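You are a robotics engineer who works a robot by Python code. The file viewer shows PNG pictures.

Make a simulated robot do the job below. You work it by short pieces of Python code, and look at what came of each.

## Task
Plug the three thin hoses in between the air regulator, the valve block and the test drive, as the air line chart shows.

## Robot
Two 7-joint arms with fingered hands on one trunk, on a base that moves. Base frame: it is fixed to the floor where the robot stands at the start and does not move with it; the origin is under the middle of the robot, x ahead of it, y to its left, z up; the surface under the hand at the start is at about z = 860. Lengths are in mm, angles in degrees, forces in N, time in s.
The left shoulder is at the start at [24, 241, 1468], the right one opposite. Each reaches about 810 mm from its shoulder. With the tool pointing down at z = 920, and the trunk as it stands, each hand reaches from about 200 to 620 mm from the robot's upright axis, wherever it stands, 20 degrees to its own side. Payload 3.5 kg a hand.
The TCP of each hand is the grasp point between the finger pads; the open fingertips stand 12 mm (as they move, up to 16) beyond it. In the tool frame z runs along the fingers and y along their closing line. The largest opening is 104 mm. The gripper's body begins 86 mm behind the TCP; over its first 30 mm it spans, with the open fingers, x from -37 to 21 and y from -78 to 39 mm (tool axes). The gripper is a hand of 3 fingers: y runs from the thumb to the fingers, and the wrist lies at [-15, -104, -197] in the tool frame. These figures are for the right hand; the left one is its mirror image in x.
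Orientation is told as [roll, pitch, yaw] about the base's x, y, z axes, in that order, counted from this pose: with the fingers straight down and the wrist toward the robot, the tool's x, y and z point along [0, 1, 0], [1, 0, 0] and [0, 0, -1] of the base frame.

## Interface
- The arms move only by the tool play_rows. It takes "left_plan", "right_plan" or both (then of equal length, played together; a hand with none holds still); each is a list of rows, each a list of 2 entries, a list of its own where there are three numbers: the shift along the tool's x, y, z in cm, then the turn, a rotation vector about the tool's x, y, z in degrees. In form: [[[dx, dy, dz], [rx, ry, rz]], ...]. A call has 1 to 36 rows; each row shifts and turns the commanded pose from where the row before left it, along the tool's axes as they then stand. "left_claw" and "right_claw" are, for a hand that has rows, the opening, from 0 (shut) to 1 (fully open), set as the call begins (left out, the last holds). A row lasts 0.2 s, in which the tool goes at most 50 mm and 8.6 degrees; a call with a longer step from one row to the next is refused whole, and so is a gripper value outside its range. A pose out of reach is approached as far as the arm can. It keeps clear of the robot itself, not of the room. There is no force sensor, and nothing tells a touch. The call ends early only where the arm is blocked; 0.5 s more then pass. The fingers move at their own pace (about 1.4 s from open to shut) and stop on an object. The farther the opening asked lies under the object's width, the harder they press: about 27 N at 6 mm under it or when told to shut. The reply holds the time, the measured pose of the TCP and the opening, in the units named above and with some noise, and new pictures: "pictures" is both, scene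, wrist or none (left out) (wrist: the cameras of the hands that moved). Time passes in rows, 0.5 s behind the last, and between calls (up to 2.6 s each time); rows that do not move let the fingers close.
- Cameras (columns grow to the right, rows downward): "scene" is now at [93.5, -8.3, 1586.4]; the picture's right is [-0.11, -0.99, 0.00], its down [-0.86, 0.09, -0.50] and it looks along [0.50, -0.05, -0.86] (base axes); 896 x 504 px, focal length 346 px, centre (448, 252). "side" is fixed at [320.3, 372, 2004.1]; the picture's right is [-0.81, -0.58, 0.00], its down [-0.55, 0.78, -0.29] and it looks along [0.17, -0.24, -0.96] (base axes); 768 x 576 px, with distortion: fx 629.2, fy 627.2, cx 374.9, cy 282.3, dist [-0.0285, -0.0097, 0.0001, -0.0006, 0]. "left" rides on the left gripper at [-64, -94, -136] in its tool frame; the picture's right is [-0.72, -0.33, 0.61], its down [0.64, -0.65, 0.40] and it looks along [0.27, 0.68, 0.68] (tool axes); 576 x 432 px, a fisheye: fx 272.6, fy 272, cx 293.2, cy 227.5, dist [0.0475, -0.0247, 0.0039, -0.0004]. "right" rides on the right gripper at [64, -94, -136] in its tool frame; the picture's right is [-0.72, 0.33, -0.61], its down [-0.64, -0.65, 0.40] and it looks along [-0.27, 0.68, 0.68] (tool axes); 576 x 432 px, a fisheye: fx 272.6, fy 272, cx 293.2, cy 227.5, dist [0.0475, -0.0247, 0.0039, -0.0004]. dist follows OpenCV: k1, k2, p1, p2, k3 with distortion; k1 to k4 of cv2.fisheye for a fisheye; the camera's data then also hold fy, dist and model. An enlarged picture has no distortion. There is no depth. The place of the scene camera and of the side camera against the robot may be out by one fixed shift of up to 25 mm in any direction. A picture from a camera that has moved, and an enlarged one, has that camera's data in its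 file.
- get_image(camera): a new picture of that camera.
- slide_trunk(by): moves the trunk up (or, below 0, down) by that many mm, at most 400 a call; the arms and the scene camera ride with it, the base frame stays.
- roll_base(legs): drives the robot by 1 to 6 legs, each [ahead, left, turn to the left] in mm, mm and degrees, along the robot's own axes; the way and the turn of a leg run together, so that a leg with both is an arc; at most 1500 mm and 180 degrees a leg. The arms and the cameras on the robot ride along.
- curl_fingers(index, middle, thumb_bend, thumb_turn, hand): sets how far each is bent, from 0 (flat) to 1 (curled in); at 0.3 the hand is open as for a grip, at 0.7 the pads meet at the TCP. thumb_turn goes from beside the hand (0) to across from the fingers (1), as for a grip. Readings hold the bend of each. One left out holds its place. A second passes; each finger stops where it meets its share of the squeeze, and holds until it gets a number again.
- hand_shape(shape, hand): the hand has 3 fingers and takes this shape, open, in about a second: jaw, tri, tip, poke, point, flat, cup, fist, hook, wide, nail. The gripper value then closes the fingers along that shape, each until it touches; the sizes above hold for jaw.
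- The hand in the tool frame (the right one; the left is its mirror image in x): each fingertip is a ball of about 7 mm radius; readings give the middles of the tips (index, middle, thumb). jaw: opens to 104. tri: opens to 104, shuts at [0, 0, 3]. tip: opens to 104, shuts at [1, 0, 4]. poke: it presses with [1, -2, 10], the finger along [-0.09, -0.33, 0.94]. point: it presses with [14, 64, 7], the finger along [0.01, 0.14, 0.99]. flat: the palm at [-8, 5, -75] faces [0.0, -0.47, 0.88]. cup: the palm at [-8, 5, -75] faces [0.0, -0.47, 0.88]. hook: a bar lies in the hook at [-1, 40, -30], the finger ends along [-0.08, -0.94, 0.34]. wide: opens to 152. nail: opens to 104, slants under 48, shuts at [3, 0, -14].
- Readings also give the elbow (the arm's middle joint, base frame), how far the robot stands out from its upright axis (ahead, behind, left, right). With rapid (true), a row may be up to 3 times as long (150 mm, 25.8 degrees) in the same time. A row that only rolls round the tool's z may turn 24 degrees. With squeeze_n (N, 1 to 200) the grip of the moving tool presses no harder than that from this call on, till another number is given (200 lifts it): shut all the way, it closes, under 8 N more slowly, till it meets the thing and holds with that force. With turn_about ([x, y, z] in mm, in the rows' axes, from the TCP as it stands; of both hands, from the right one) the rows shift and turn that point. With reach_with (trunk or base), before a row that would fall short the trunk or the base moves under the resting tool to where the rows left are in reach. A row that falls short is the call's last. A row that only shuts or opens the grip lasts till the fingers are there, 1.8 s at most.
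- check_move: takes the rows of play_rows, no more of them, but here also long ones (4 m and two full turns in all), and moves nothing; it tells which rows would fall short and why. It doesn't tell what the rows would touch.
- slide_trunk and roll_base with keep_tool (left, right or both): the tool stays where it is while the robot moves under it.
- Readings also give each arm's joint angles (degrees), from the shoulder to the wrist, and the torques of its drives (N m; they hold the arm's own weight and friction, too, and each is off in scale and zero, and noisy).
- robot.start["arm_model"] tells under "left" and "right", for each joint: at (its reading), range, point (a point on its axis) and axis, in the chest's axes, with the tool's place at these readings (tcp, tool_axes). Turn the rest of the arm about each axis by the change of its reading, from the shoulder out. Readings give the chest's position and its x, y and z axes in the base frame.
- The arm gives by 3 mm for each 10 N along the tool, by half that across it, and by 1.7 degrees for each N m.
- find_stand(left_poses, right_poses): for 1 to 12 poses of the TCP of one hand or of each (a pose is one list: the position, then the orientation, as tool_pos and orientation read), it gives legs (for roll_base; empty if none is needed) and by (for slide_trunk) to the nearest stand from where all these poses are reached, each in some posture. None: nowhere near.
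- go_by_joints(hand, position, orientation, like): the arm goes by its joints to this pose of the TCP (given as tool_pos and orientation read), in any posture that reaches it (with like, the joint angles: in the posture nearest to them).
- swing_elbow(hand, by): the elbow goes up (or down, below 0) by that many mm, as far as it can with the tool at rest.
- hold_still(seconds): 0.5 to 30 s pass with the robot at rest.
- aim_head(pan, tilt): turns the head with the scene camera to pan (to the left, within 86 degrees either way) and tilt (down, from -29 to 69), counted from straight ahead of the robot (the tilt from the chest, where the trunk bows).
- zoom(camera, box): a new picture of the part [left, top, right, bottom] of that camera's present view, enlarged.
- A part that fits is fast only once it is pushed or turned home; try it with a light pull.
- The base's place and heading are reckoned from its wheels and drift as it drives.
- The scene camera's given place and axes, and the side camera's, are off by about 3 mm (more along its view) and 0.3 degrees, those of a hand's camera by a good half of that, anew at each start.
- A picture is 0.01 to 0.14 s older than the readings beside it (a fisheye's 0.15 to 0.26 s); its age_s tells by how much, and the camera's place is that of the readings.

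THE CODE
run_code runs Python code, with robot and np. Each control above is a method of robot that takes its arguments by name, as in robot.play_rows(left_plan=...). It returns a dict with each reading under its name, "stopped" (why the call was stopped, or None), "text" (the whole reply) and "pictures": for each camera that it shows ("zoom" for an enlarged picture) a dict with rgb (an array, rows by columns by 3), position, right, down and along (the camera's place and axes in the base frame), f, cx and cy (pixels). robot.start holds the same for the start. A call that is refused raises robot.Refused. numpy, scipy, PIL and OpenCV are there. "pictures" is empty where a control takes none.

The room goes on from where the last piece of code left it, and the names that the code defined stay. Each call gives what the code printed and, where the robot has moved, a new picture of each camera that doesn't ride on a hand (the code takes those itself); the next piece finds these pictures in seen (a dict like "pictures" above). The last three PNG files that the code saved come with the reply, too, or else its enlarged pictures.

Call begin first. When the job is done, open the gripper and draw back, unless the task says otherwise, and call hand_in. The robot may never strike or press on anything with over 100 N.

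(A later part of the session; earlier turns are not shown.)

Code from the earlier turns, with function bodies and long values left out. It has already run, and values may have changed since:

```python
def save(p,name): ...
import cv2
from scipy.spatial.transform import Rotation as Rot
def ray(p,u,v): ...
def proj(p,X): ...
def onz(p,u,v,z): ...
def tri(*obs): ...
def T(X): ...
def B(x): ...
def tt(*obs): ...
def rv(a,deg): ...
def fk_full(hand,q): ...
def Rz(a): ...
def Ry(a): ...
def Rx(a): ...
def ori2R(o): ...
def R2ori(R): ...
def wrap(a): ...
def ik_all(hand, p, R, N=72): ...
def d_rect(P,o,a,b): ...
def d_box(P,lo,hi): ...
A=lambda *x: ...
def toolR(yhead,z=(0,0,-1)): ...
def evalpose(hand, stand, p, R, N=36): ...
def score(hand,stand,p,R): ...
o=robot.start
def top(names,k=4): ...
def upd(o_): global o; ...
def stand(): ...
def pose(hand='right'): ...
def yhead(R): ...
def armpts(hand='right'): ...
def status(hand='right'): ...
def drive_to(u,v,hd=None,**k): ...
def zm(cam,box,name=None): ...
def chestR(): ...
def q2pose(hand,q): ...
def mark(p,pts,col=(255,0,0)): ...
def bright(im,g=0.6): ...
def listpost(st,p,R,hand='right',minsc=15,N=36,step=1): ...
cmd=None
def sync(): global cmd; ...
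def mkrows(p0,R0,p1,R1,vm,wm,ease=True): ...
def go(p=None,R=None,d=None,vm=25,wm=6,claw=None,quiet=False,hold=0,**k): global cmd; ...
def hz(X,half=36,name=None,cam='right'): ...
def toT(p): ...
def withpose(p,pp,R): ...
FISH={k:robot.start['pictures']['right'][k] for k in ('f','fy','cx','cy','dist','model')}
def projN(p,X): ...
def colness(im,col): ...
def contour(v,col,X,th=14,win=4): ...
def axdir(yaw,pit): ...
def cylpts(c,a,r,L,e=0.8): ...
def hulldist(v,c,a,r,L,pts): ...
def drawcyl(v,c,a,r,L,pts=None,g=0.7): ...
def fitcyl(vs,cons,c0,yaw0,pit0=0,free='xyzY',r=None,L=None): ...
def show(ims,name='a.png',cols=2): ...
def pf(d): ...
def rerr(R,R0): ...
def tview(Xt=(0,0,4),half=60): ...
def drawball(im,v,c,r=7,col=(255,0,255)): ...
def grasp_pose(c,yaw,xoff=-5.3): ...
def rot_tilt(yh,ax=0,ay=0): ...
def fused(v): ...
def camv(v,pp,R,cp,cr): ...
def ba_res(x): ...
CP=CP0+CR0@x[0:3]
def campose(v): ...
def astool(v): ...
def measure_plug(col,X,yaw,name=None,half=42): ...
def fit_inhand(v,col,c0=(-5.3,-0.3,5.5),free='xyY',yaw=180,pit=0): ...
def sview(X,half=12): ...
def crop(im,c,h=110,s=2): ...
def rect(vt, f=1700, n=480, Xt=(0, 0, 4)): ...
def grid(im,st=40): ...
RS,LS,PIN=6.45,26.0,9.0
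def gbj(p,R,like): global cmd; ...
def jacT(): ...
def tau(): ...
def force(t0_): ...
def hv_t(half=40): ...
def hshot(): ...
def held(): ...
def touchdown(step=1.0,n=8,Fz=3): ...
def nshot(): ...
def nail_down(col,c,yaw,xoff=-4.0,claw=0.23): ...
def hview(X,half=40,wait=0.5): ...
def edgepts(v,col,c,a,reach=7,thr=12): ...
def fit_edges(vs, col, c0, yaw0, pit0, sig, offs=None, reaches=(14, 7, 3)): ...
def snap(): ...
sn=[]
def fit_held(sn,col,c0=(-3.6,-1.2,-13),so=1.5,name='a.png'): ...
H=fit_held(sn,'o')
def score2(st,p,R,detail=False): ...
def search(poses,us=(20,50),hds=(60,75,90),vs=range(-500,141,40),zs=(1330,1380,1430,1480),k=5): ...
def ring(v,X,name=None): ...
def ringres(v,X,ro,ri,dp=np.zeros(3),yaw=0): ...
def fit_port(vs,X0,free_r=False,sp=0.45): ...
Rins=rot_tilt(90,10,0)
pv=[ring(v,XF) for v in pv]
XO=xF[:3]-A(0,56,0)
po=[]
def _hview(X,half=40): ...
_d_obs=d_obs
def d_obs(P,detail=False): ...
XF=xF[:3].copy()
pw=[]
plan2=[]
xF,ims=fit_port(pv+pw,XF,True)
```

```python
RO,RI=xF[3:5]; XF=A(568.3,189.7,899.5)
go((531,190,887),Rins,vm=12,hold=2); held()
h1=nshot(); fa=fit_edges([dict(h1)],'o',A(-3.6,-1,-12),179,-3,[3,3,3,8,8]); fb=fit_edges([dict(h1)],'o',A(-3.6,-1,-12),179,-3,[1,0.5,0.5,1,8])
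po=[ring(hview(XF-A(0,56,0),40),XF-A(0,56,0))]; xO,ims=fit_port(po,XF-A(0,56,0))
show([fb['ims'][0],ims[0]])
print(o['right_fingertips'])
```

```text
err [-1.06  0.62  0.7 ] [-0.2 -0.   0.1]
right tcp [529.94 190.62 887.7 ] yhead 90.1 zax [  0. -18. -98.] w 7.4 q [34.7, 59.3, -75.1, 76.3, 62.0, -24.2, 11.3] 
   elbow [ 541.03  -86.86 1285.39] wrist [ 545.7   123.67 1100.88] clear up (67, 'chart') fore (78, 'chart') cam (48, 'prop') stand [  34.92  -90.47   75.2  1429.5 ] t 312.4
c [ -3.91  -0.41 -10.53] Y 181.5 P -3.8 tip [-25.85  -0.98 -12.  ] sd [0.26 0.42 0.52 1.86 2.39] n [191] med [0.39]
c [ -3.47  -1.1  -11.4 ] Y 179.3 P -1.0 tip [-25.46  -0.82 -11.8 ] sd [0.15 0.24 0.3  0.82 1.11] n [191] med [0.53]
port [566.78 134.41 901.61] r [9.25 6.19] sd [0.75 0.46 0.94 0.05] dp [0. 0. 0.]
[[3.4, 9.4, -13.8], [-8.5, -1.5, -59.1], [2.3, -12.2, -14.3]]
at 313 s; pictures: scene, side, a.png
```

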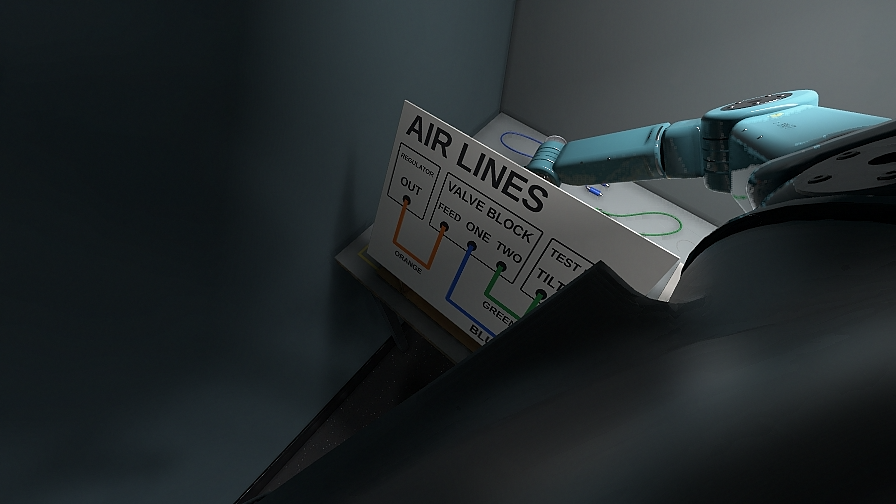

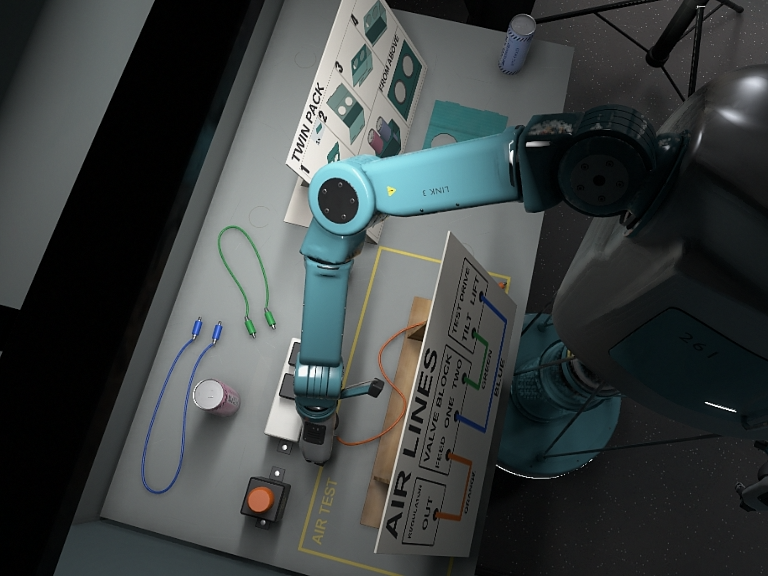

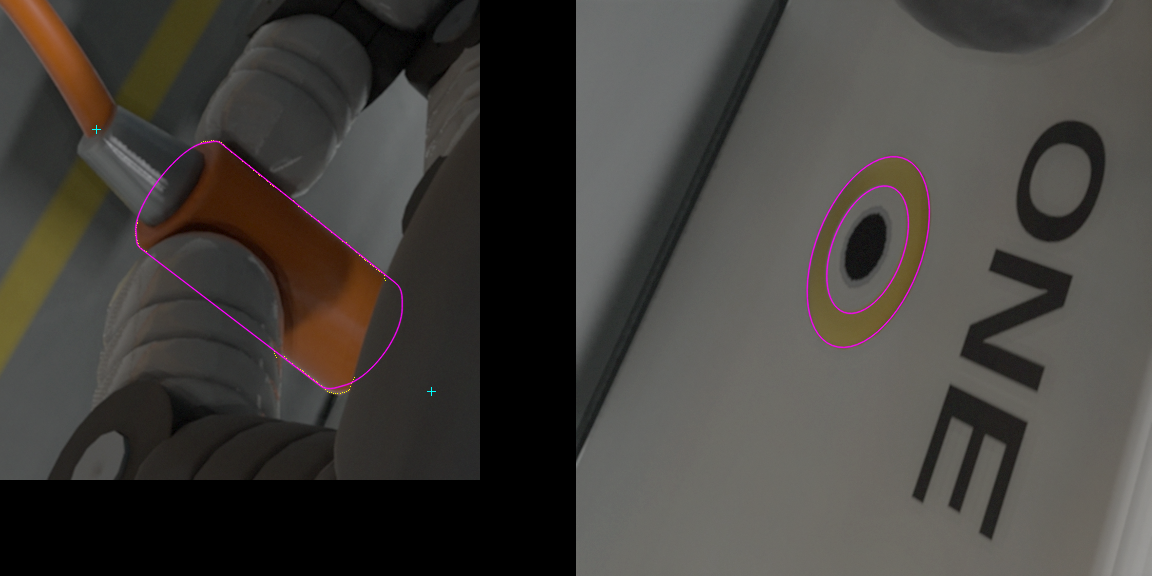

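```python
def align_R(Rnom,a,n=A(1,0,0)):
    w=Rnom@a; ax=np.cross(w,n); return Rot.from_rotvec(ax/ max(np.linalg.norm(ax),1e-9)*np.arcsin(min(1,np.linalg.norm(ax)))).as_matrix()@Rnom
def fpose():
    upd(robot.hold_still(seconds=0.5)); pic=robot.get_image(camera='right')['pictures']['right']
    return fused(dict(meas=toT(pic),read=pose()))
def approach(X,tip,R,gaps=(11,8.5,6,4,2.5,1.2)):
    bias=np.zeros(3); k=0
    go(X-R@tip-A(gaps[0]+3,0,0),R,vm=8,wm=3,quiet=True)
    for g in gaps:
        tgt=X-R@tip-A(g,0,0); go(tgt-bias,R,vm=3,quiet=True); p,Rm=fpose(); e=p+Rm@tip-(X-A(g,0,0)); k+=1
        bias=bias+e*max(0.4,1/k); print('gap',g,'tip err',e,'bias',bias)
    return bias
def push(X,tip,steps,step=1.5,Fmax=6,t0=None,col='o'):
    t0=tau() if t0 is None else t0; out=[]
    for k in range(steps):
        go(d=(step,0,0),vm=3,quiet=True); p,Rm=fpose(); F=force(t0); t=p+Rm@tip-X
        print('cmd depth %.1f'%((cmd[0]+cmd[1]@tip-X)[0]),'tip',t,'F',F,'w',o['right_gripper_width']); out.append(nshot())
        if F[0]<-Fmax or np.linalg.norm(F)>Fmax+4: break
    return t0,out
tip=A(-25.5,-0.8,-11.9); aH=axdir(179.3,-1.3); R=align_R(Rins,aH)
bias=approach(XF,tip,R); status()
h0=nshot(); t0_,out=push(XF,tip,5,1.5,4)
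show([cv2.resize(grid(bright(s_['rgb'])),(400,400)) for s_ in [h0]+out[-3:]],cols=4)
```

```text
gap 11 tip err [-0.86  0.03  0.33] bias [-0.86  0.03  0.33]
gap 8.5 tip err [-0.2   0.17 -0.19] bias [-0.96  0.11  0.23]
gap 6 tip err [ 0.44  0.17 -0.51] bias [-0.78  0.18  0.02]
gap 4 tip err [-0.02  0.22  0.17] bias [-0.79  0.27  0.09]
gap 2.5 tip err [ 1.   -0.2   0.27] bias [-0.39  0.19  0.2 ]
gap 1.2 tip err [-0.48  0.6   0.34] bias [-0.58  0.43  0.34]
right tcp [540.45 188.67 888.  ] yhead 89.5 zax [ -2. -17. -98.] w 7.4 q [35.2, 59.7, -75.6, 74.1, 68.8, -22.8, 5.6] 
   elbow [ 542.22  -87.05 1287.55] wrist [ 558.74  120.87 1100.78] clear up (69, 'chart') fore (83, 'chart') cam (60, 'prop') stand [  34.92  -90.47   75.2  1429.5 ] t 319.9
cmd depth 0.7 tip [ 0.64 -0.08 -0.5 ] F [-1.44  0.71 -0.85] w 7.4
cmd depth 2.2 tip [ 1.05 -0.67 -0.8 ] F [-2.99  0.93 -1.08] w 7.4
cmd depth 3.7 tip [ 2.49  0.08 -0.26] F [-4.22 -0.2   0.58] w 7.4
at 323 s; pictures: scene, side, a.png
```

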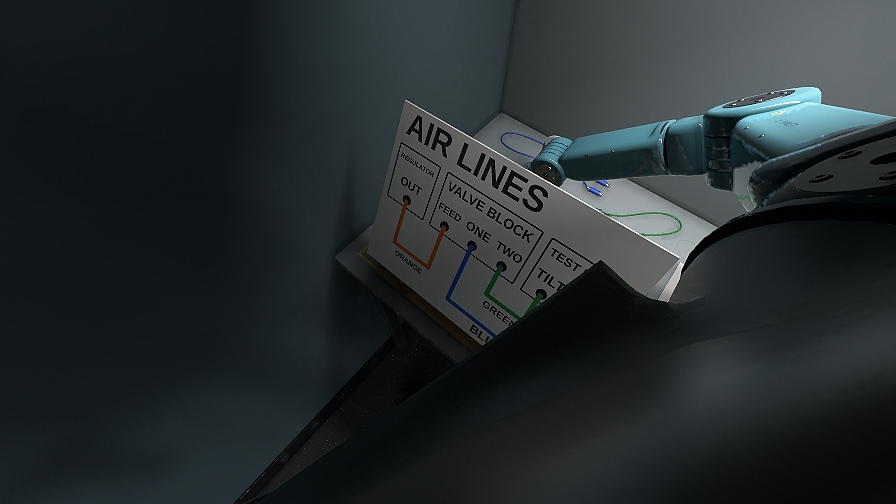

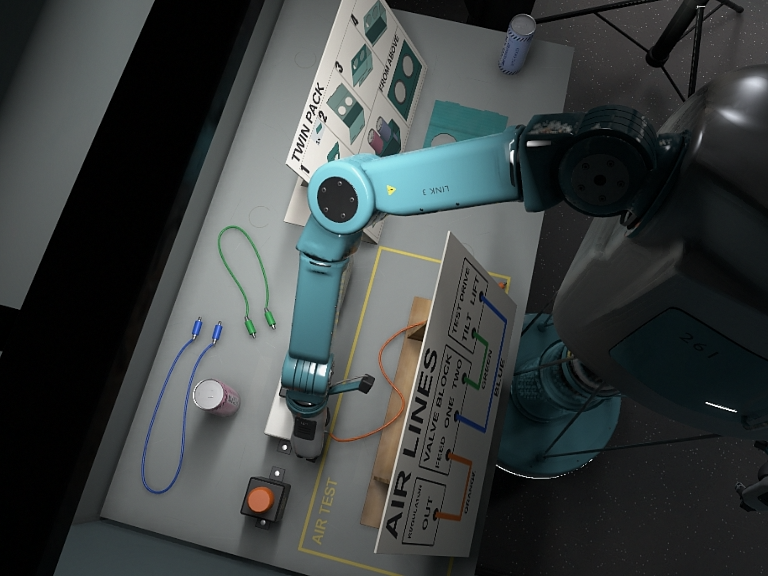

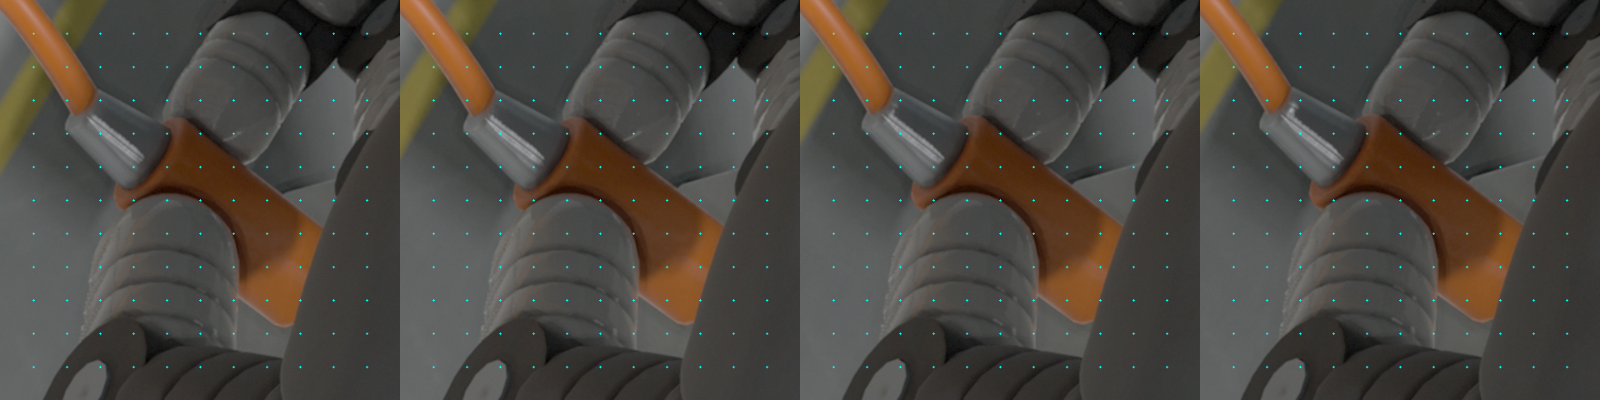

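```python
def slip(h,col='o',c0=A(-3.6,-1,-11.5)):
    return fit_edges([dict(h)],col,c0,180,-2,[3,0.7,0.7,3,3])
slip(h0); slip(out[-1])
t0_,out=push(XF,tip,3,1.5,7,t0_)
for h in out: slip(h)
show([cv2.resize(grid(bright(s_['rgb'])),(400,400)) for s_ in [h0]+out[-3:]],cols=4)
sv=sview(XF,14); show([crop(bright(sv['rgb'],0.7),projN(sv,XF),200,1.5)],'b.png')
```

```text
c [ -3.71  -0.8  -11.28] Y 180.1 P -3.3 tip [-25.67  -0.82 -12.54] sd [0.18 0.28 0.35 1.17 1.56] n [192] med [0.45]
c [ -2.99  -0.78 -11.4 ] Y 179.5 P -3.9 tip [-24.93  -0.59 -12.91] sd [0.17 0.27 0.34 1.16 1.57] n [198] med [0.47]
cmd depth 5.2 tip [2.23 0.85 0.18] F [-4.76  0.17  0.21] w 7.4
cmd depth 6.7 tip [ 3.69  0.27 -0.32] F [-6.21 -0.19  0.94] w 7.4
cmd depth 8.2 tip [ 5.09  1.16 -0.85] F [-6.43  0.01 -0.51] w 7.4
c [ -2.65  -0.99 -11.41] Y 180.7 P -3.4 tip [-24.61  -1.27 -12.72] sd [0.16 0.26 0.33 1.2  1.6 ] n [203] med [0.41]
c [ -4.55  -0.86 -11.32] Y 180.4 P -3.7 tip [-26.51  -1.03 -12.74] sd [0.21 0.33 0.42 1.61 2.06] n [215] med [0.47]
c [ -3.39  -1.09 -11.27] Y 180.6 P -4.0 tip [-25.34  -1.34 -12.81] sd [0.18 0.29 0.37 1.48 1.93] n [210] med [0.48]
at 326 s; pictures: scene, side, a.png, b.png
```

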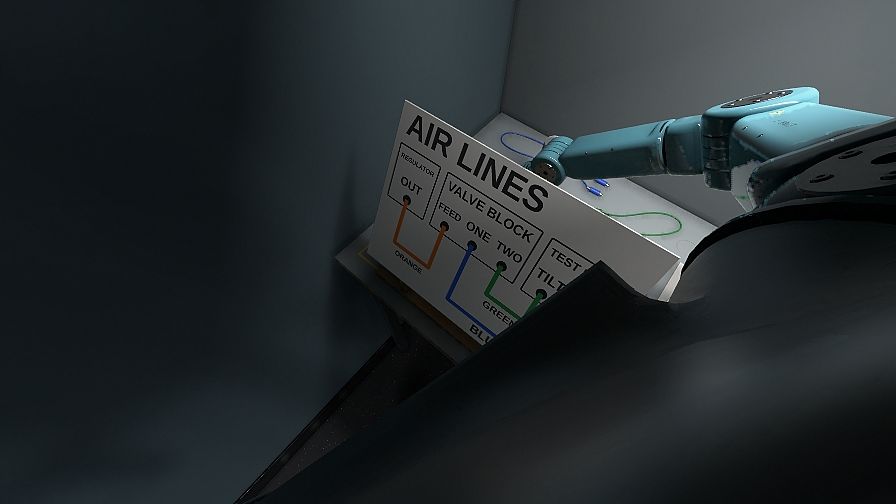

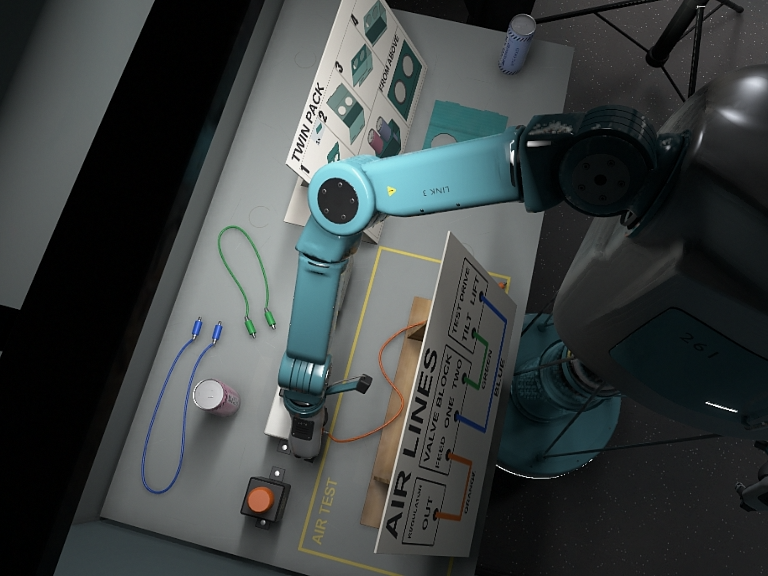

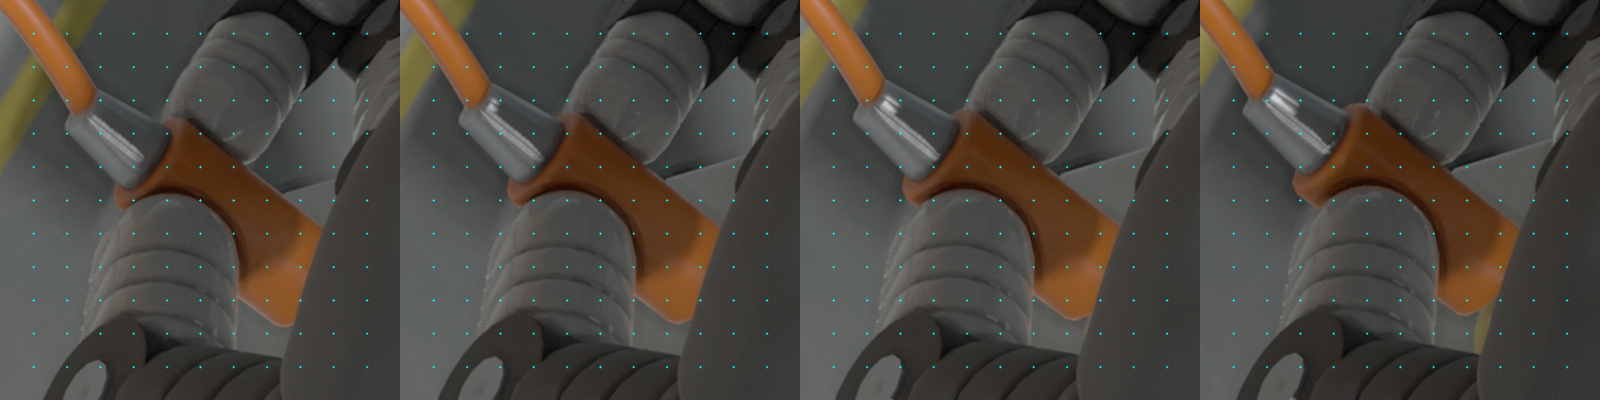

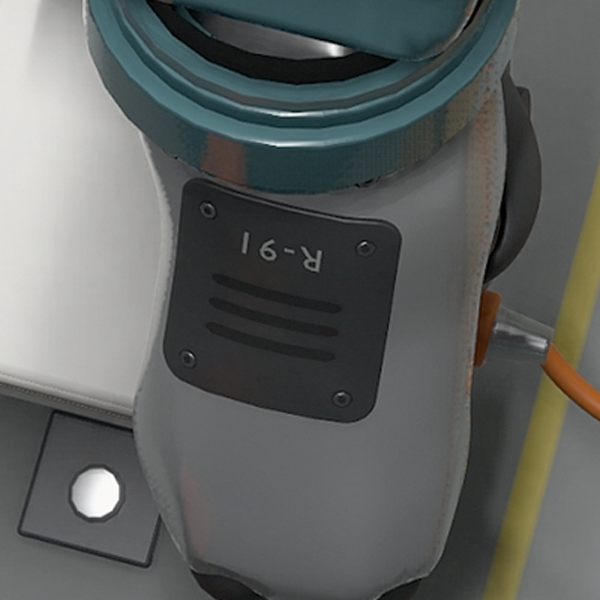

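```python
def ringdraw(im,v,X,col,rs=None,n=A(1,0,0)):
    b=np.cross(n,[0,0,1.]); b/=np.linalg.norm(b); c=np.cross(n,b); t=np.linspace(0,2*np.pi,60)
    for r0 in (rs or (RO,RI)): cv2.polylines(im,[np.round(projN(v,X+r0*(np.cos(t)[:,None]*b+np.sin(t)[:,None]*c))*16).astype(np.int32)],True,col,1,cv2.LINE_AA,4)
h=nshot(); fs_=fit_edges([dict(h)],'o',A(-0.5,-1,-11.5),180,-3,[3,0.7,0.7,3,3],reaches=(14,10,7,3))
v=hview(cmd[0]+cmd[1]@A(-10,0,-12),28); p,Rm=v['fp']; print('tip world',p+Rm@fs_['tip']-XF)
im=drawcyl(v,p+Rm@fs_['c'],Rm@fs_['a'],RS,LS,g=0.55); ringdraw(im,v,XF,(0,255,0))
show([bright(v['rgb'],0.55),im])
```

```text
c [ -0.51  -1.38 -11.49] Y 181.3 P -4.7 tip [-22.43  -1.87 -13.29] sd [0.14 0.22 0.29 1.05 1.39] n [240] med [0.48]
tip world [2.04 0.38 0.76]
at 327 s; pictures: scene, side, a.png
```

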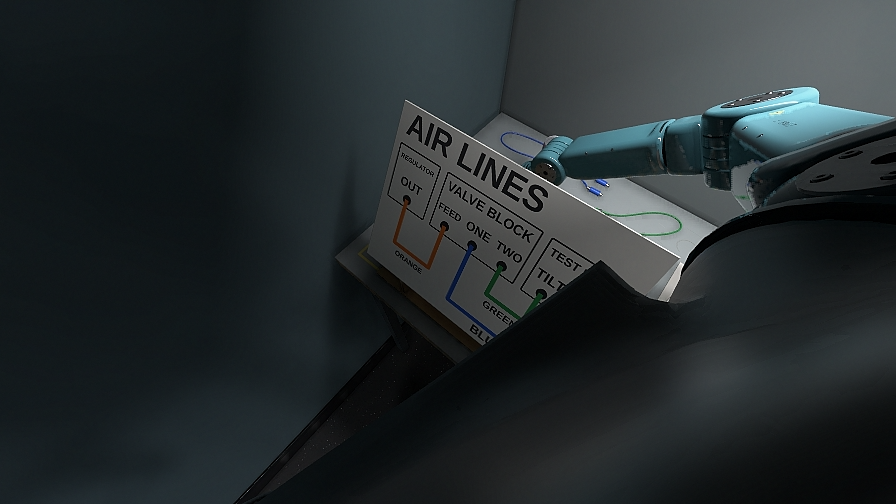

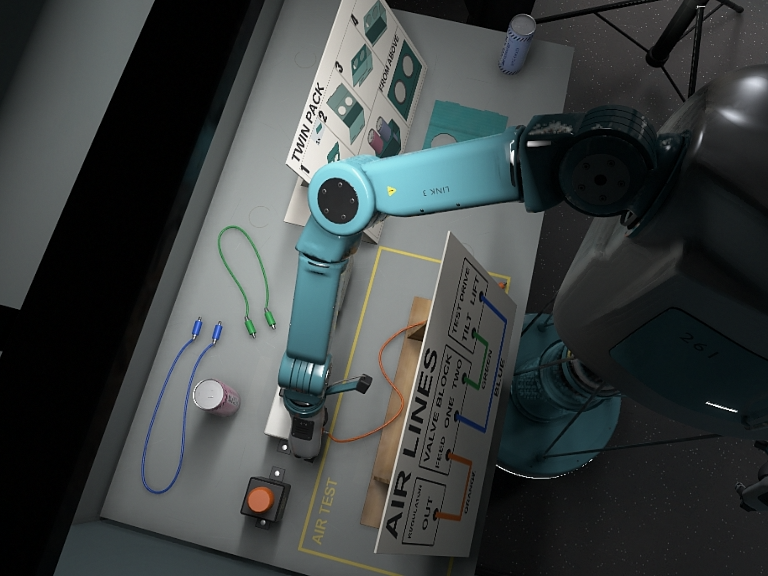

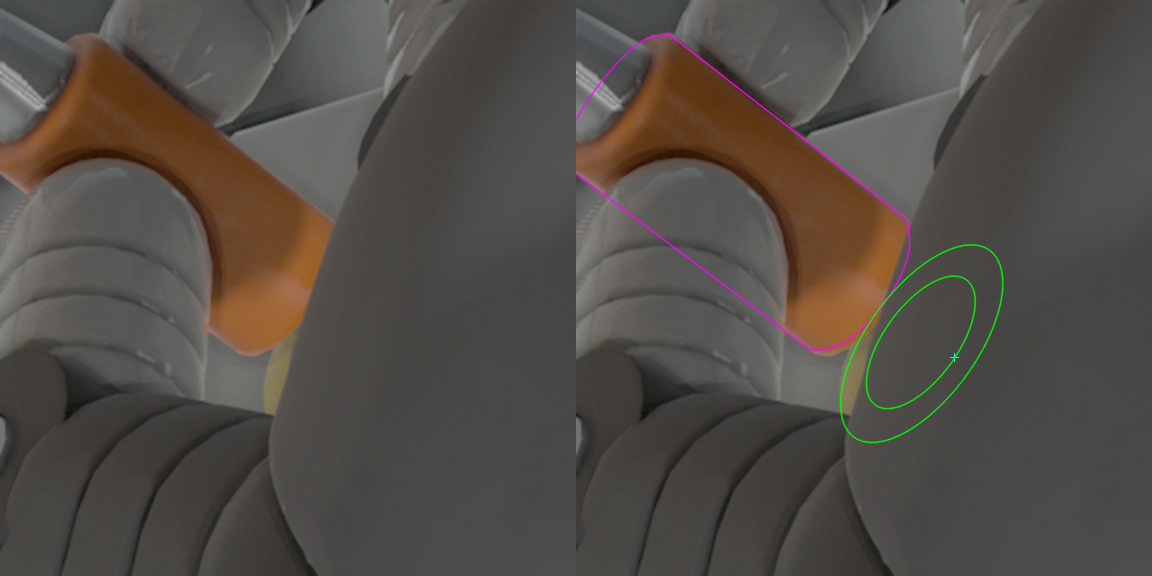

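```python
def plugx(h,col='o',c0=None):
    global Hc
    c0=Hc if c0 is None else c0
    import io,contextlib
    with contextlib.redirect_stdout(io.StringIO()): f=fit_edges([dict(h)],col,c0,180,-3,[3,0.5,0.5,2.5,3],reaches=(14,10,7,3))
    Hc=A(f['c'][0],c0[1],c0[2]); return f
Hc=A(-0.5,-1.1,-11.5)
def push2(X,steps,step=1.0,Fmax=4,t0=None,col='o',dirn=(1,0,0)):
    t0=tau() if t0 is None else t0; out=[]
    for k in range(steps):
        go(d=A(*dirn)*step,vm=3,quiet=True); p,Rm=fpose(); F=force(t0); h=nshot(); f=plugx(h,col); out.append(h)
        print('cmd %.1f'%((cmd[0]+cmd[1]@f['tip']-X)[0]),'tip',p+Rm@f['tip']-X,'F',F,'slide %.2f'%f['c'][0],'Y %.1f P %.1f'%(f['Y'],f['P']),'w',o['right_gripper_width'])
        if abs(F[0])>Fmax or np.linalg.norm(F)>Fmax+4: break
    return t0,out
go(d=(-11,0,0),vm=3,quiet=True); go(d=(0,-7,0),vm=3,quiet=True); go(d=(1.5,0,0),vm=3,quiet=True); go(d=(1,0,0),vm=3,quiet=True,hold=2)
t0_,out=push2(XF,9,1.0,3.5)
```

```text
cmd -0.6 tip [-1.51 -6.75  2.01] F [ 0.29  0.62 -0.01] slide -2.25 Y 179.5 P -5.4 w 7.4
cmd -0.1 tip [-0.45 -7.83 -0.39] F [ 0.18  1.78 -2.26] slide -1.76 Y 182.3 P -3.9 w 6.8
cmd 0.4 tip [-1.09 -7.96 -0.24] F [-2.12  1.79 -1.83] slide -1.26 Y 182.4 P -3.2 w 6.7
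cmd 0.9 tip [-0.93 -8.43  0.41] F [-3.87  1.39 -1.55] slide -0.83 Y 181.7 P -5.4 w 6.6
at 334 s; pictures: scene, side, 489_zoom.png, 493_zoom.png, 497_zoom.png
```

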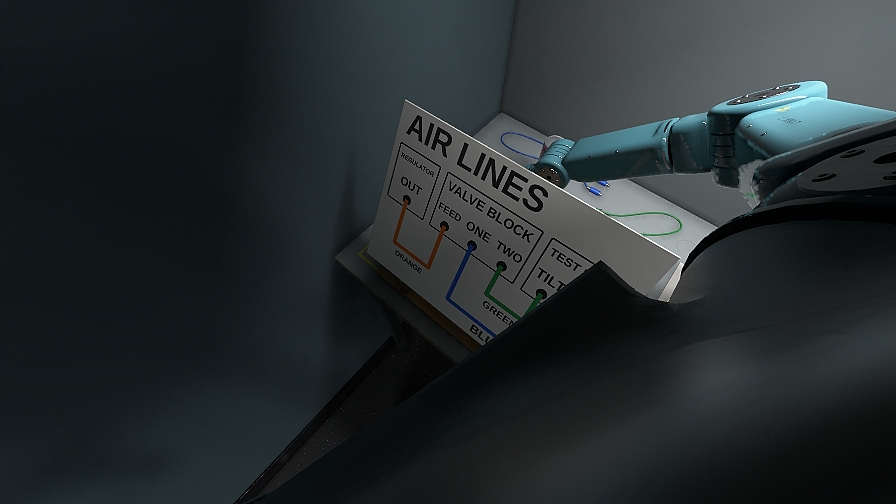

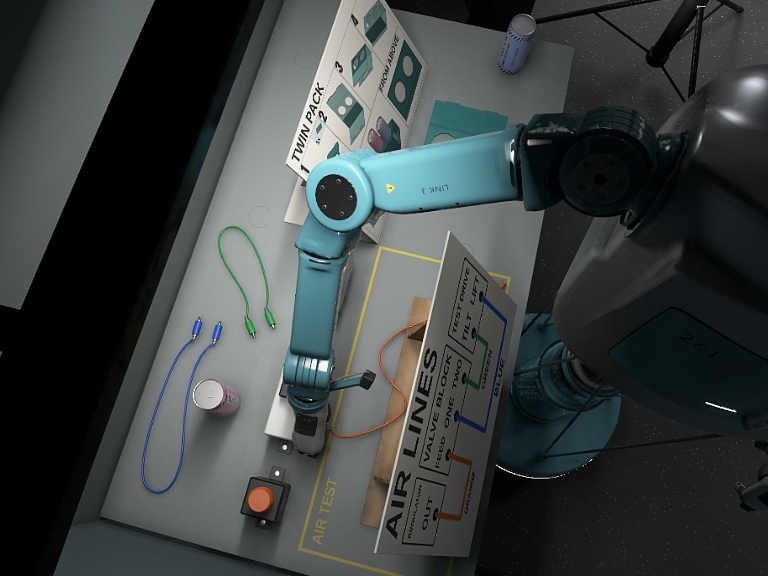

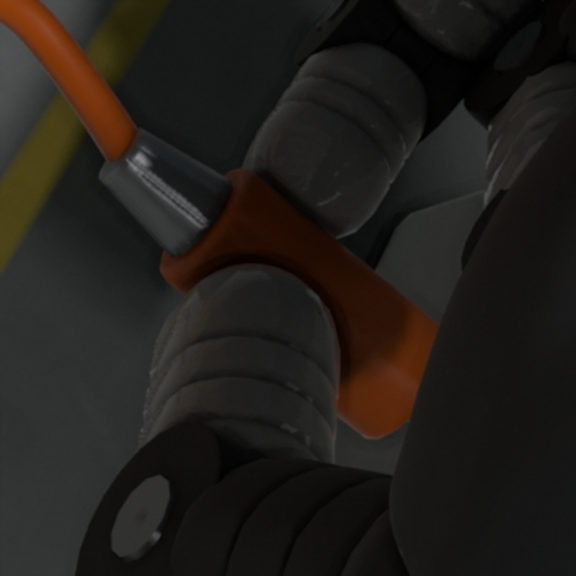

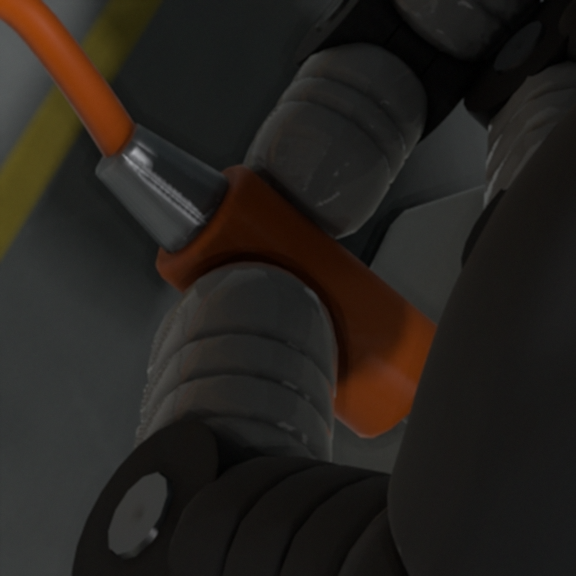

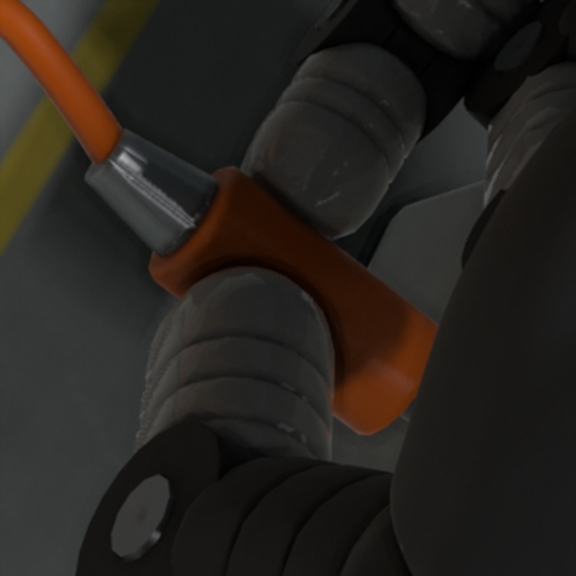

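```python
go(d=(-6,0,0),vm=3,quiet=True,hold=2)
h=nshot(); f=plugx(h); print(f['c'],f['Y'],f['P'],f['tip'])
XF=A(567.3,189.9,899.8)
tip=A(f['tip'][0],-1.2,-12.5)
bias=approach(XF,tip,cmd[1],gaps=(7,5,3,1.5))
t0_,out=push2(XF,8,1.2,3.5)
```

```text
[ -1.77  -2.18 -10.52] 180.6544801632998 -6.61687811191594 [-23.62  -2.43 -13.05]
gap 7 tip err [-1.37  1.2   0.1 ] bias [-1.37  1.2   0.1 ]
gap 5 tip err [ 1.54 -1.04  0.18] bias [-0.6   0.68  0.2 ]
gap 3 tip err [ 0.83 -0.96 -0.9 ] bias [-0.26  0.29 -0.16]
gap 1.5 tip err [-0.91 -0.41  0.42] bias [-0.63  0.13  0.01]
cmd -0.0 tip [-1.31 -2.1  -0.04] F [-0.03 -0.49  1.01] slide -1.75 Y 181.3 P -5.7 w 6.2
cmd 1.2 tip [ 0.34 -1.88 -0.43] F [-0.5  -0.39  1.22] slide -1.75 Y 181.3 P -5.7 w 6.2
cmd 2.1 tip [ 0.88 -0.74  0.77] F [-2.99  1.42 -0.01] slide -1.56 Y 177.3 P -8.8 w 6.2
cmd 3.0 tip [ 2.29 -0.42  0.79] F [-3.56  0.54  0.76] slide -1.32 Y 177.1 P -8.9 w 6.2
at 345 s; pictures: scene, side, 521_zoom.png, 525_zoom.png, 529_zoom.png
```

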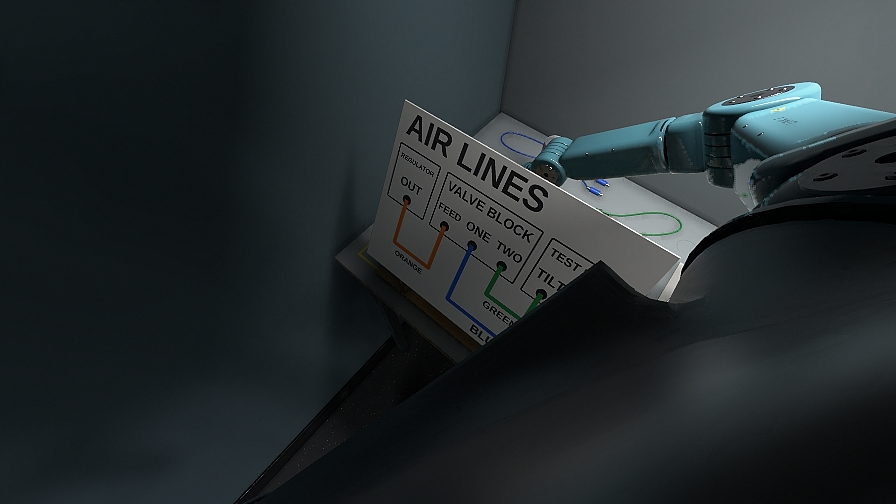

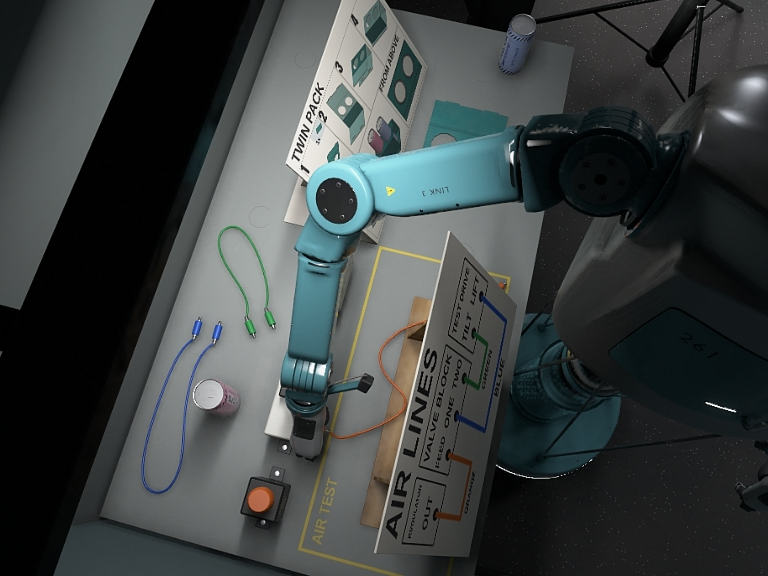

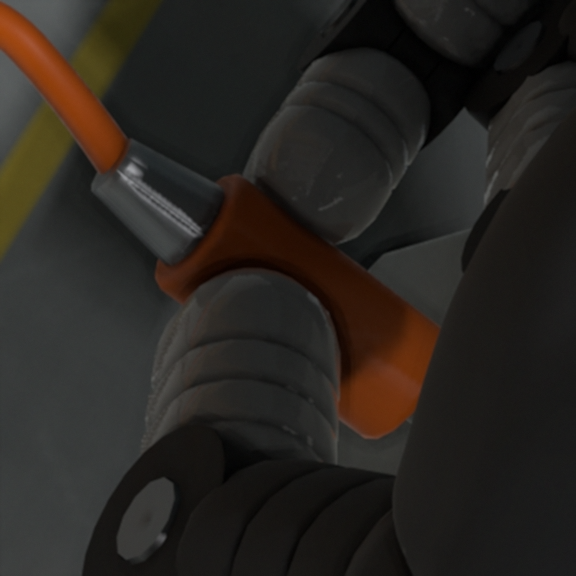

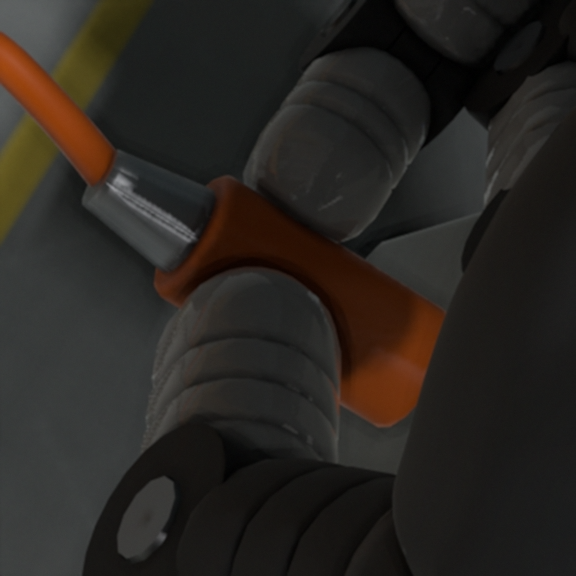

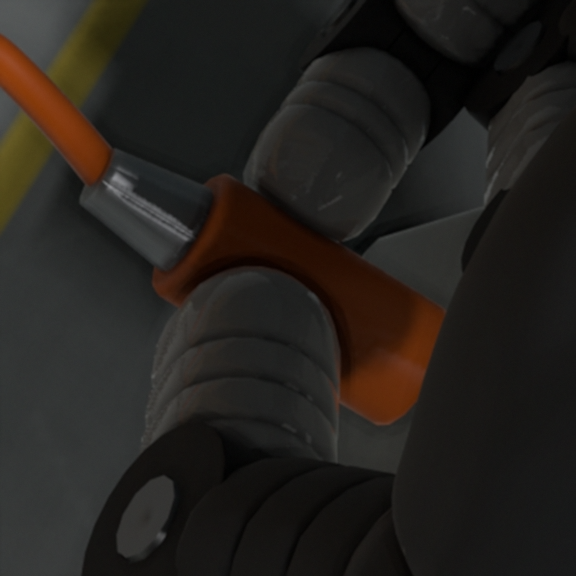

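```python
go(d=(0.5,1.0,2.0),vm=2,quiet=True,hold=1); f=plugx(nshot()); print(f['c'],f['Y'],f['P'],force(t0_))
go(claw=0.0,squeeze_n=12,hold=3,quiet=True); f=plugx(nshot()); print(f['c'],f['Y'],f['P'],force(t0_),o['right_gripper_width'])
t0_,out=push2(XF,6,1.8,11,t0_)
show([cv2.resize(grid(bright(s_['rgb'])),(400,400)) for s_ in out[-4:]],cols=4)
```

```text
[ -0.87  -2.08 -10.55] 178.5870044316587 -8.031899342744797 [-2.82  1.69 -2.65]
[ -0.32  -2.12 -10.79] 179.5381762317937 -7.4417704363043375 [-2.83  0.36 -0.32] 6.0
cmd 4.1 tip [ 2.41 -1.16  1.85] F [-5.87 -0.66  0.55] slide -0.04 Y 179.9 P -7.2 w 6.0
cmd 5.8 tip [ 1.85 -1.19  1.45] F [-6.8  -0.38  0.99] slide 0.03 Y 179.7 P -7.4 w 6.0
cmd 7.5 tip [ 3.8  -0.91  1.59] F [-9.03  0.6  -0.24] slide 0.14 Y 179.7 P -7.4 w 6.0
cmd 9.2 tip [ 4.09 -0.84  1.44] F [-11.58  -0.68   0.83] slide 0.24 Y 180.1 P -7.1 w 6.0
at 351 s; pictures: scene, side, a.png
```

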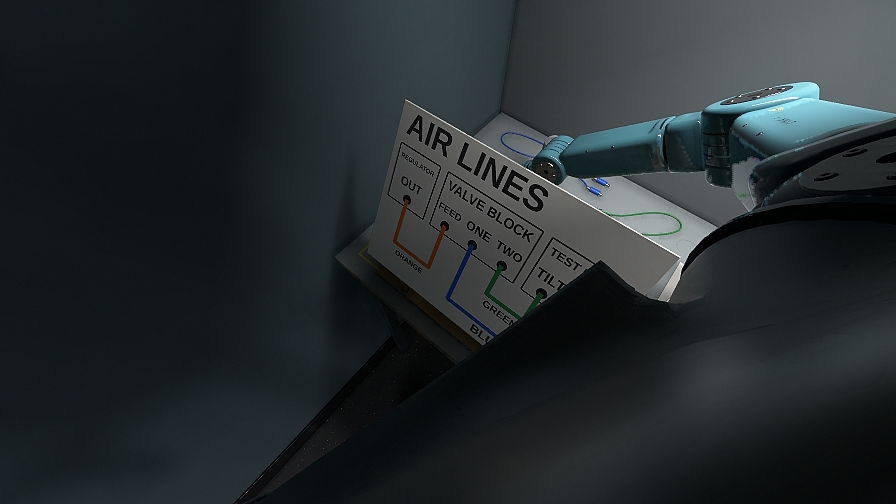

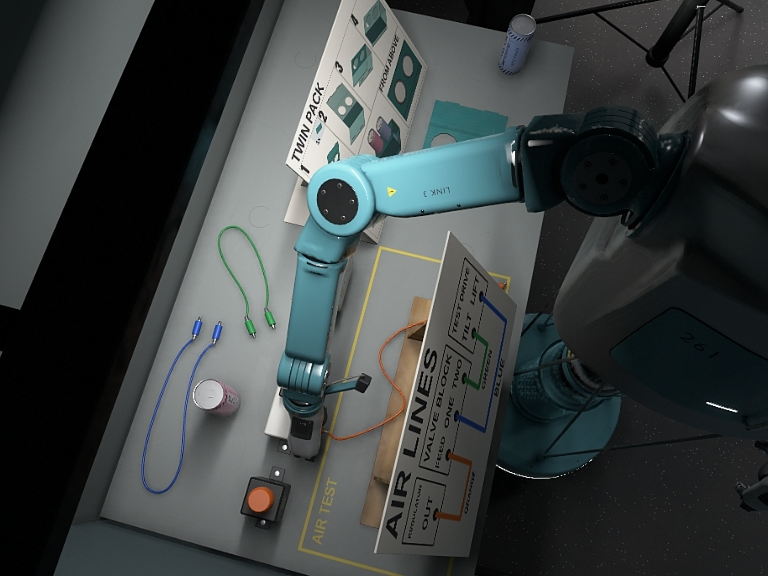

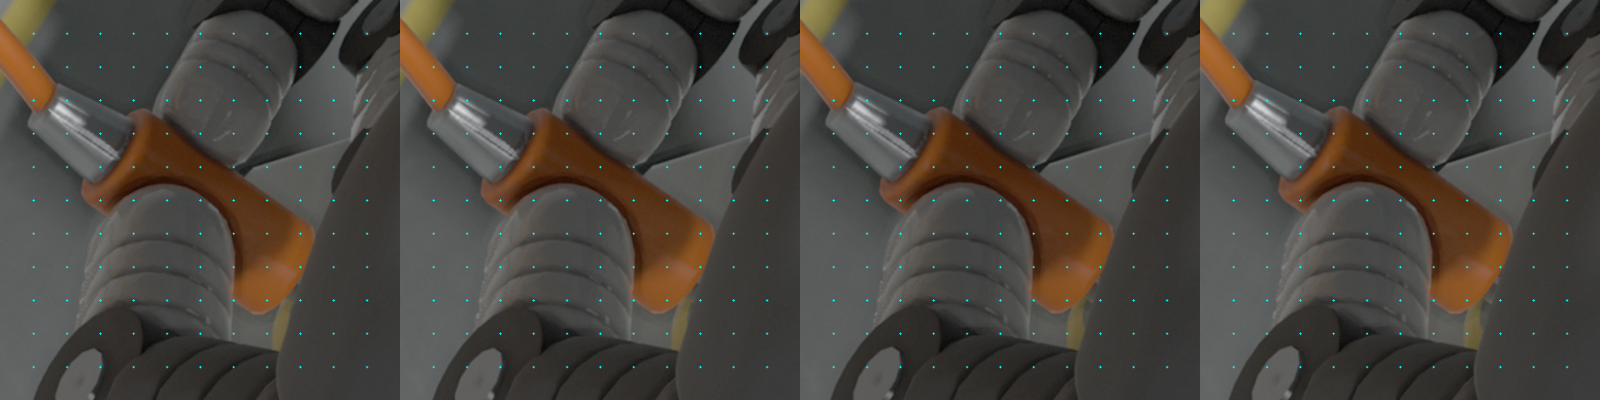

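```python
print(o['right_fingertips'],o['right_bend'],pose()[0])
v=tview((0,5,-25),55); im1=bright(v['rgb'],0.5)
go(d=(-4,0,0),vm=2,quiet=True,hold=2); f=plugx(nshot()); print(f['c'],f['Y'],f['P'],force(t0_),o['right_fingertips'],fpose()[0])
v=tview((0,5,-25),55); im2=bright(v['rgb'],0.5)
show([grid(im1),grid(im2)])
```

```text
[[5.0, 8.7, -14.0], [-8.7, -3.2, -60.1], [4.0, -12.8, -14.9]] [0.75, 1.0, 0.5, 1.0] [549.55 188.88 888.8 ]
[  0.04  -2.12 -10.66] 179.99350760853235 -6.5408182715680185 [-7.   -0.53 -0.86] [[5.0, 8.7, -14.0], [-9.1, -2.1, -58.1], [4.0, -12.8, -14.9]] [549.06 189.26 888.64]
at 353 s; pictures: scene, side, a.png
```

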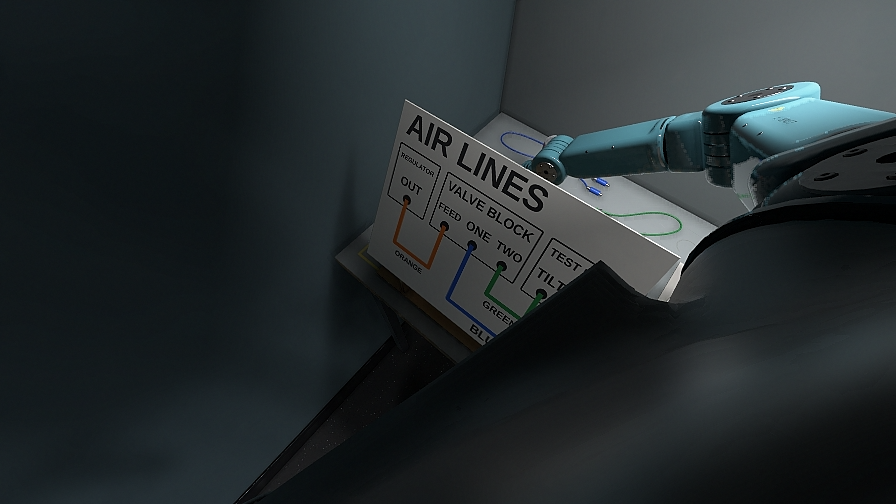

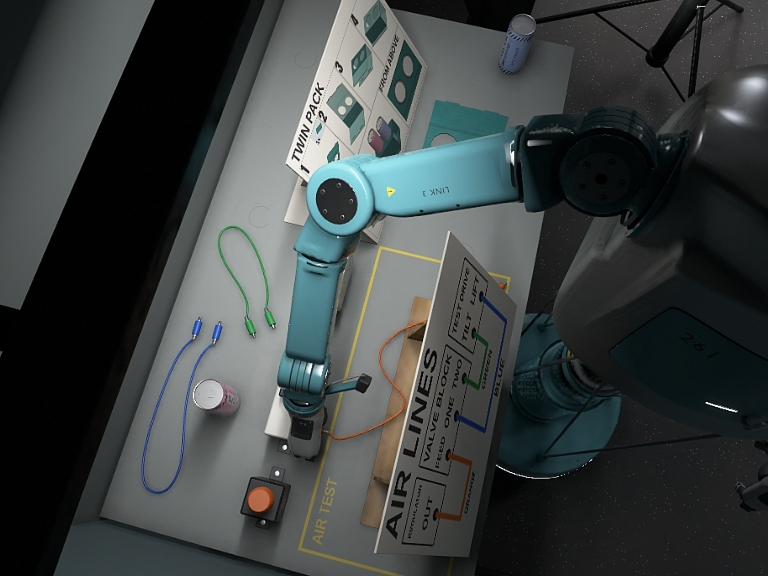

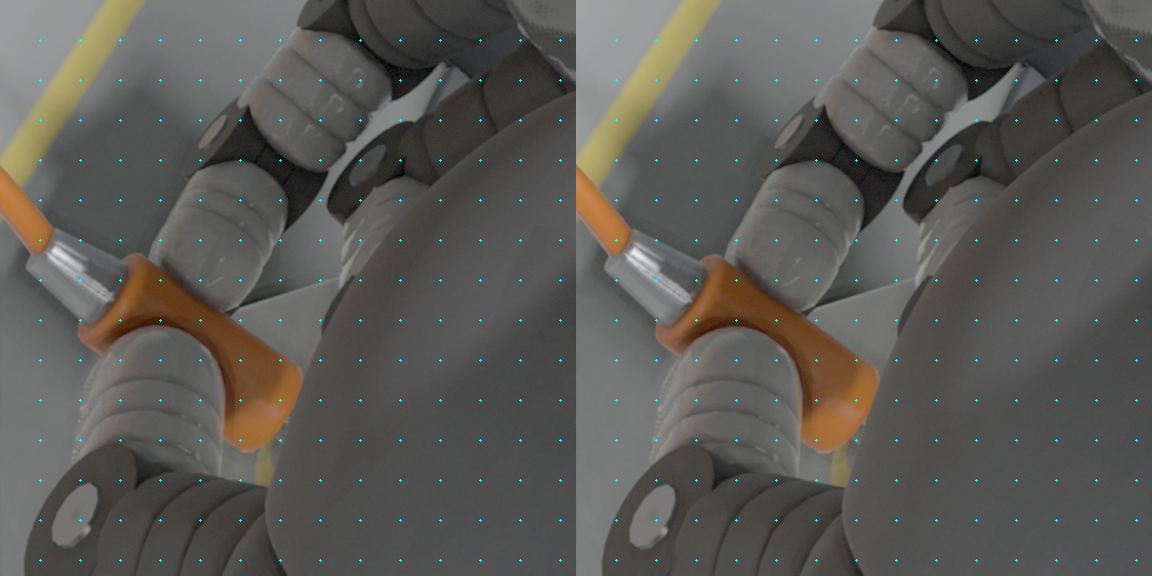

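```python
v=tview((-10,0,-12),30); f=plugx(nshot()); p,Rm=fpose(); n=Rm.T@A(1,0,0); ims=[bright(v['rgb'],0.5)]
front=f['c']+f['a']*LS/2
im=ims[0].copy()
for g,col in ((0,(255,0,0)),(2.5,(0,255,0)),(5,(0,255,255))): ringdraw(im,v,front+f['a']*g,col,(RO,),n)
show([ims[0],im])
sv=sview(XF,24); save(sv,'b.png')
```

```text
at 353 s; pictures: scene, side, a.png, b.png
```

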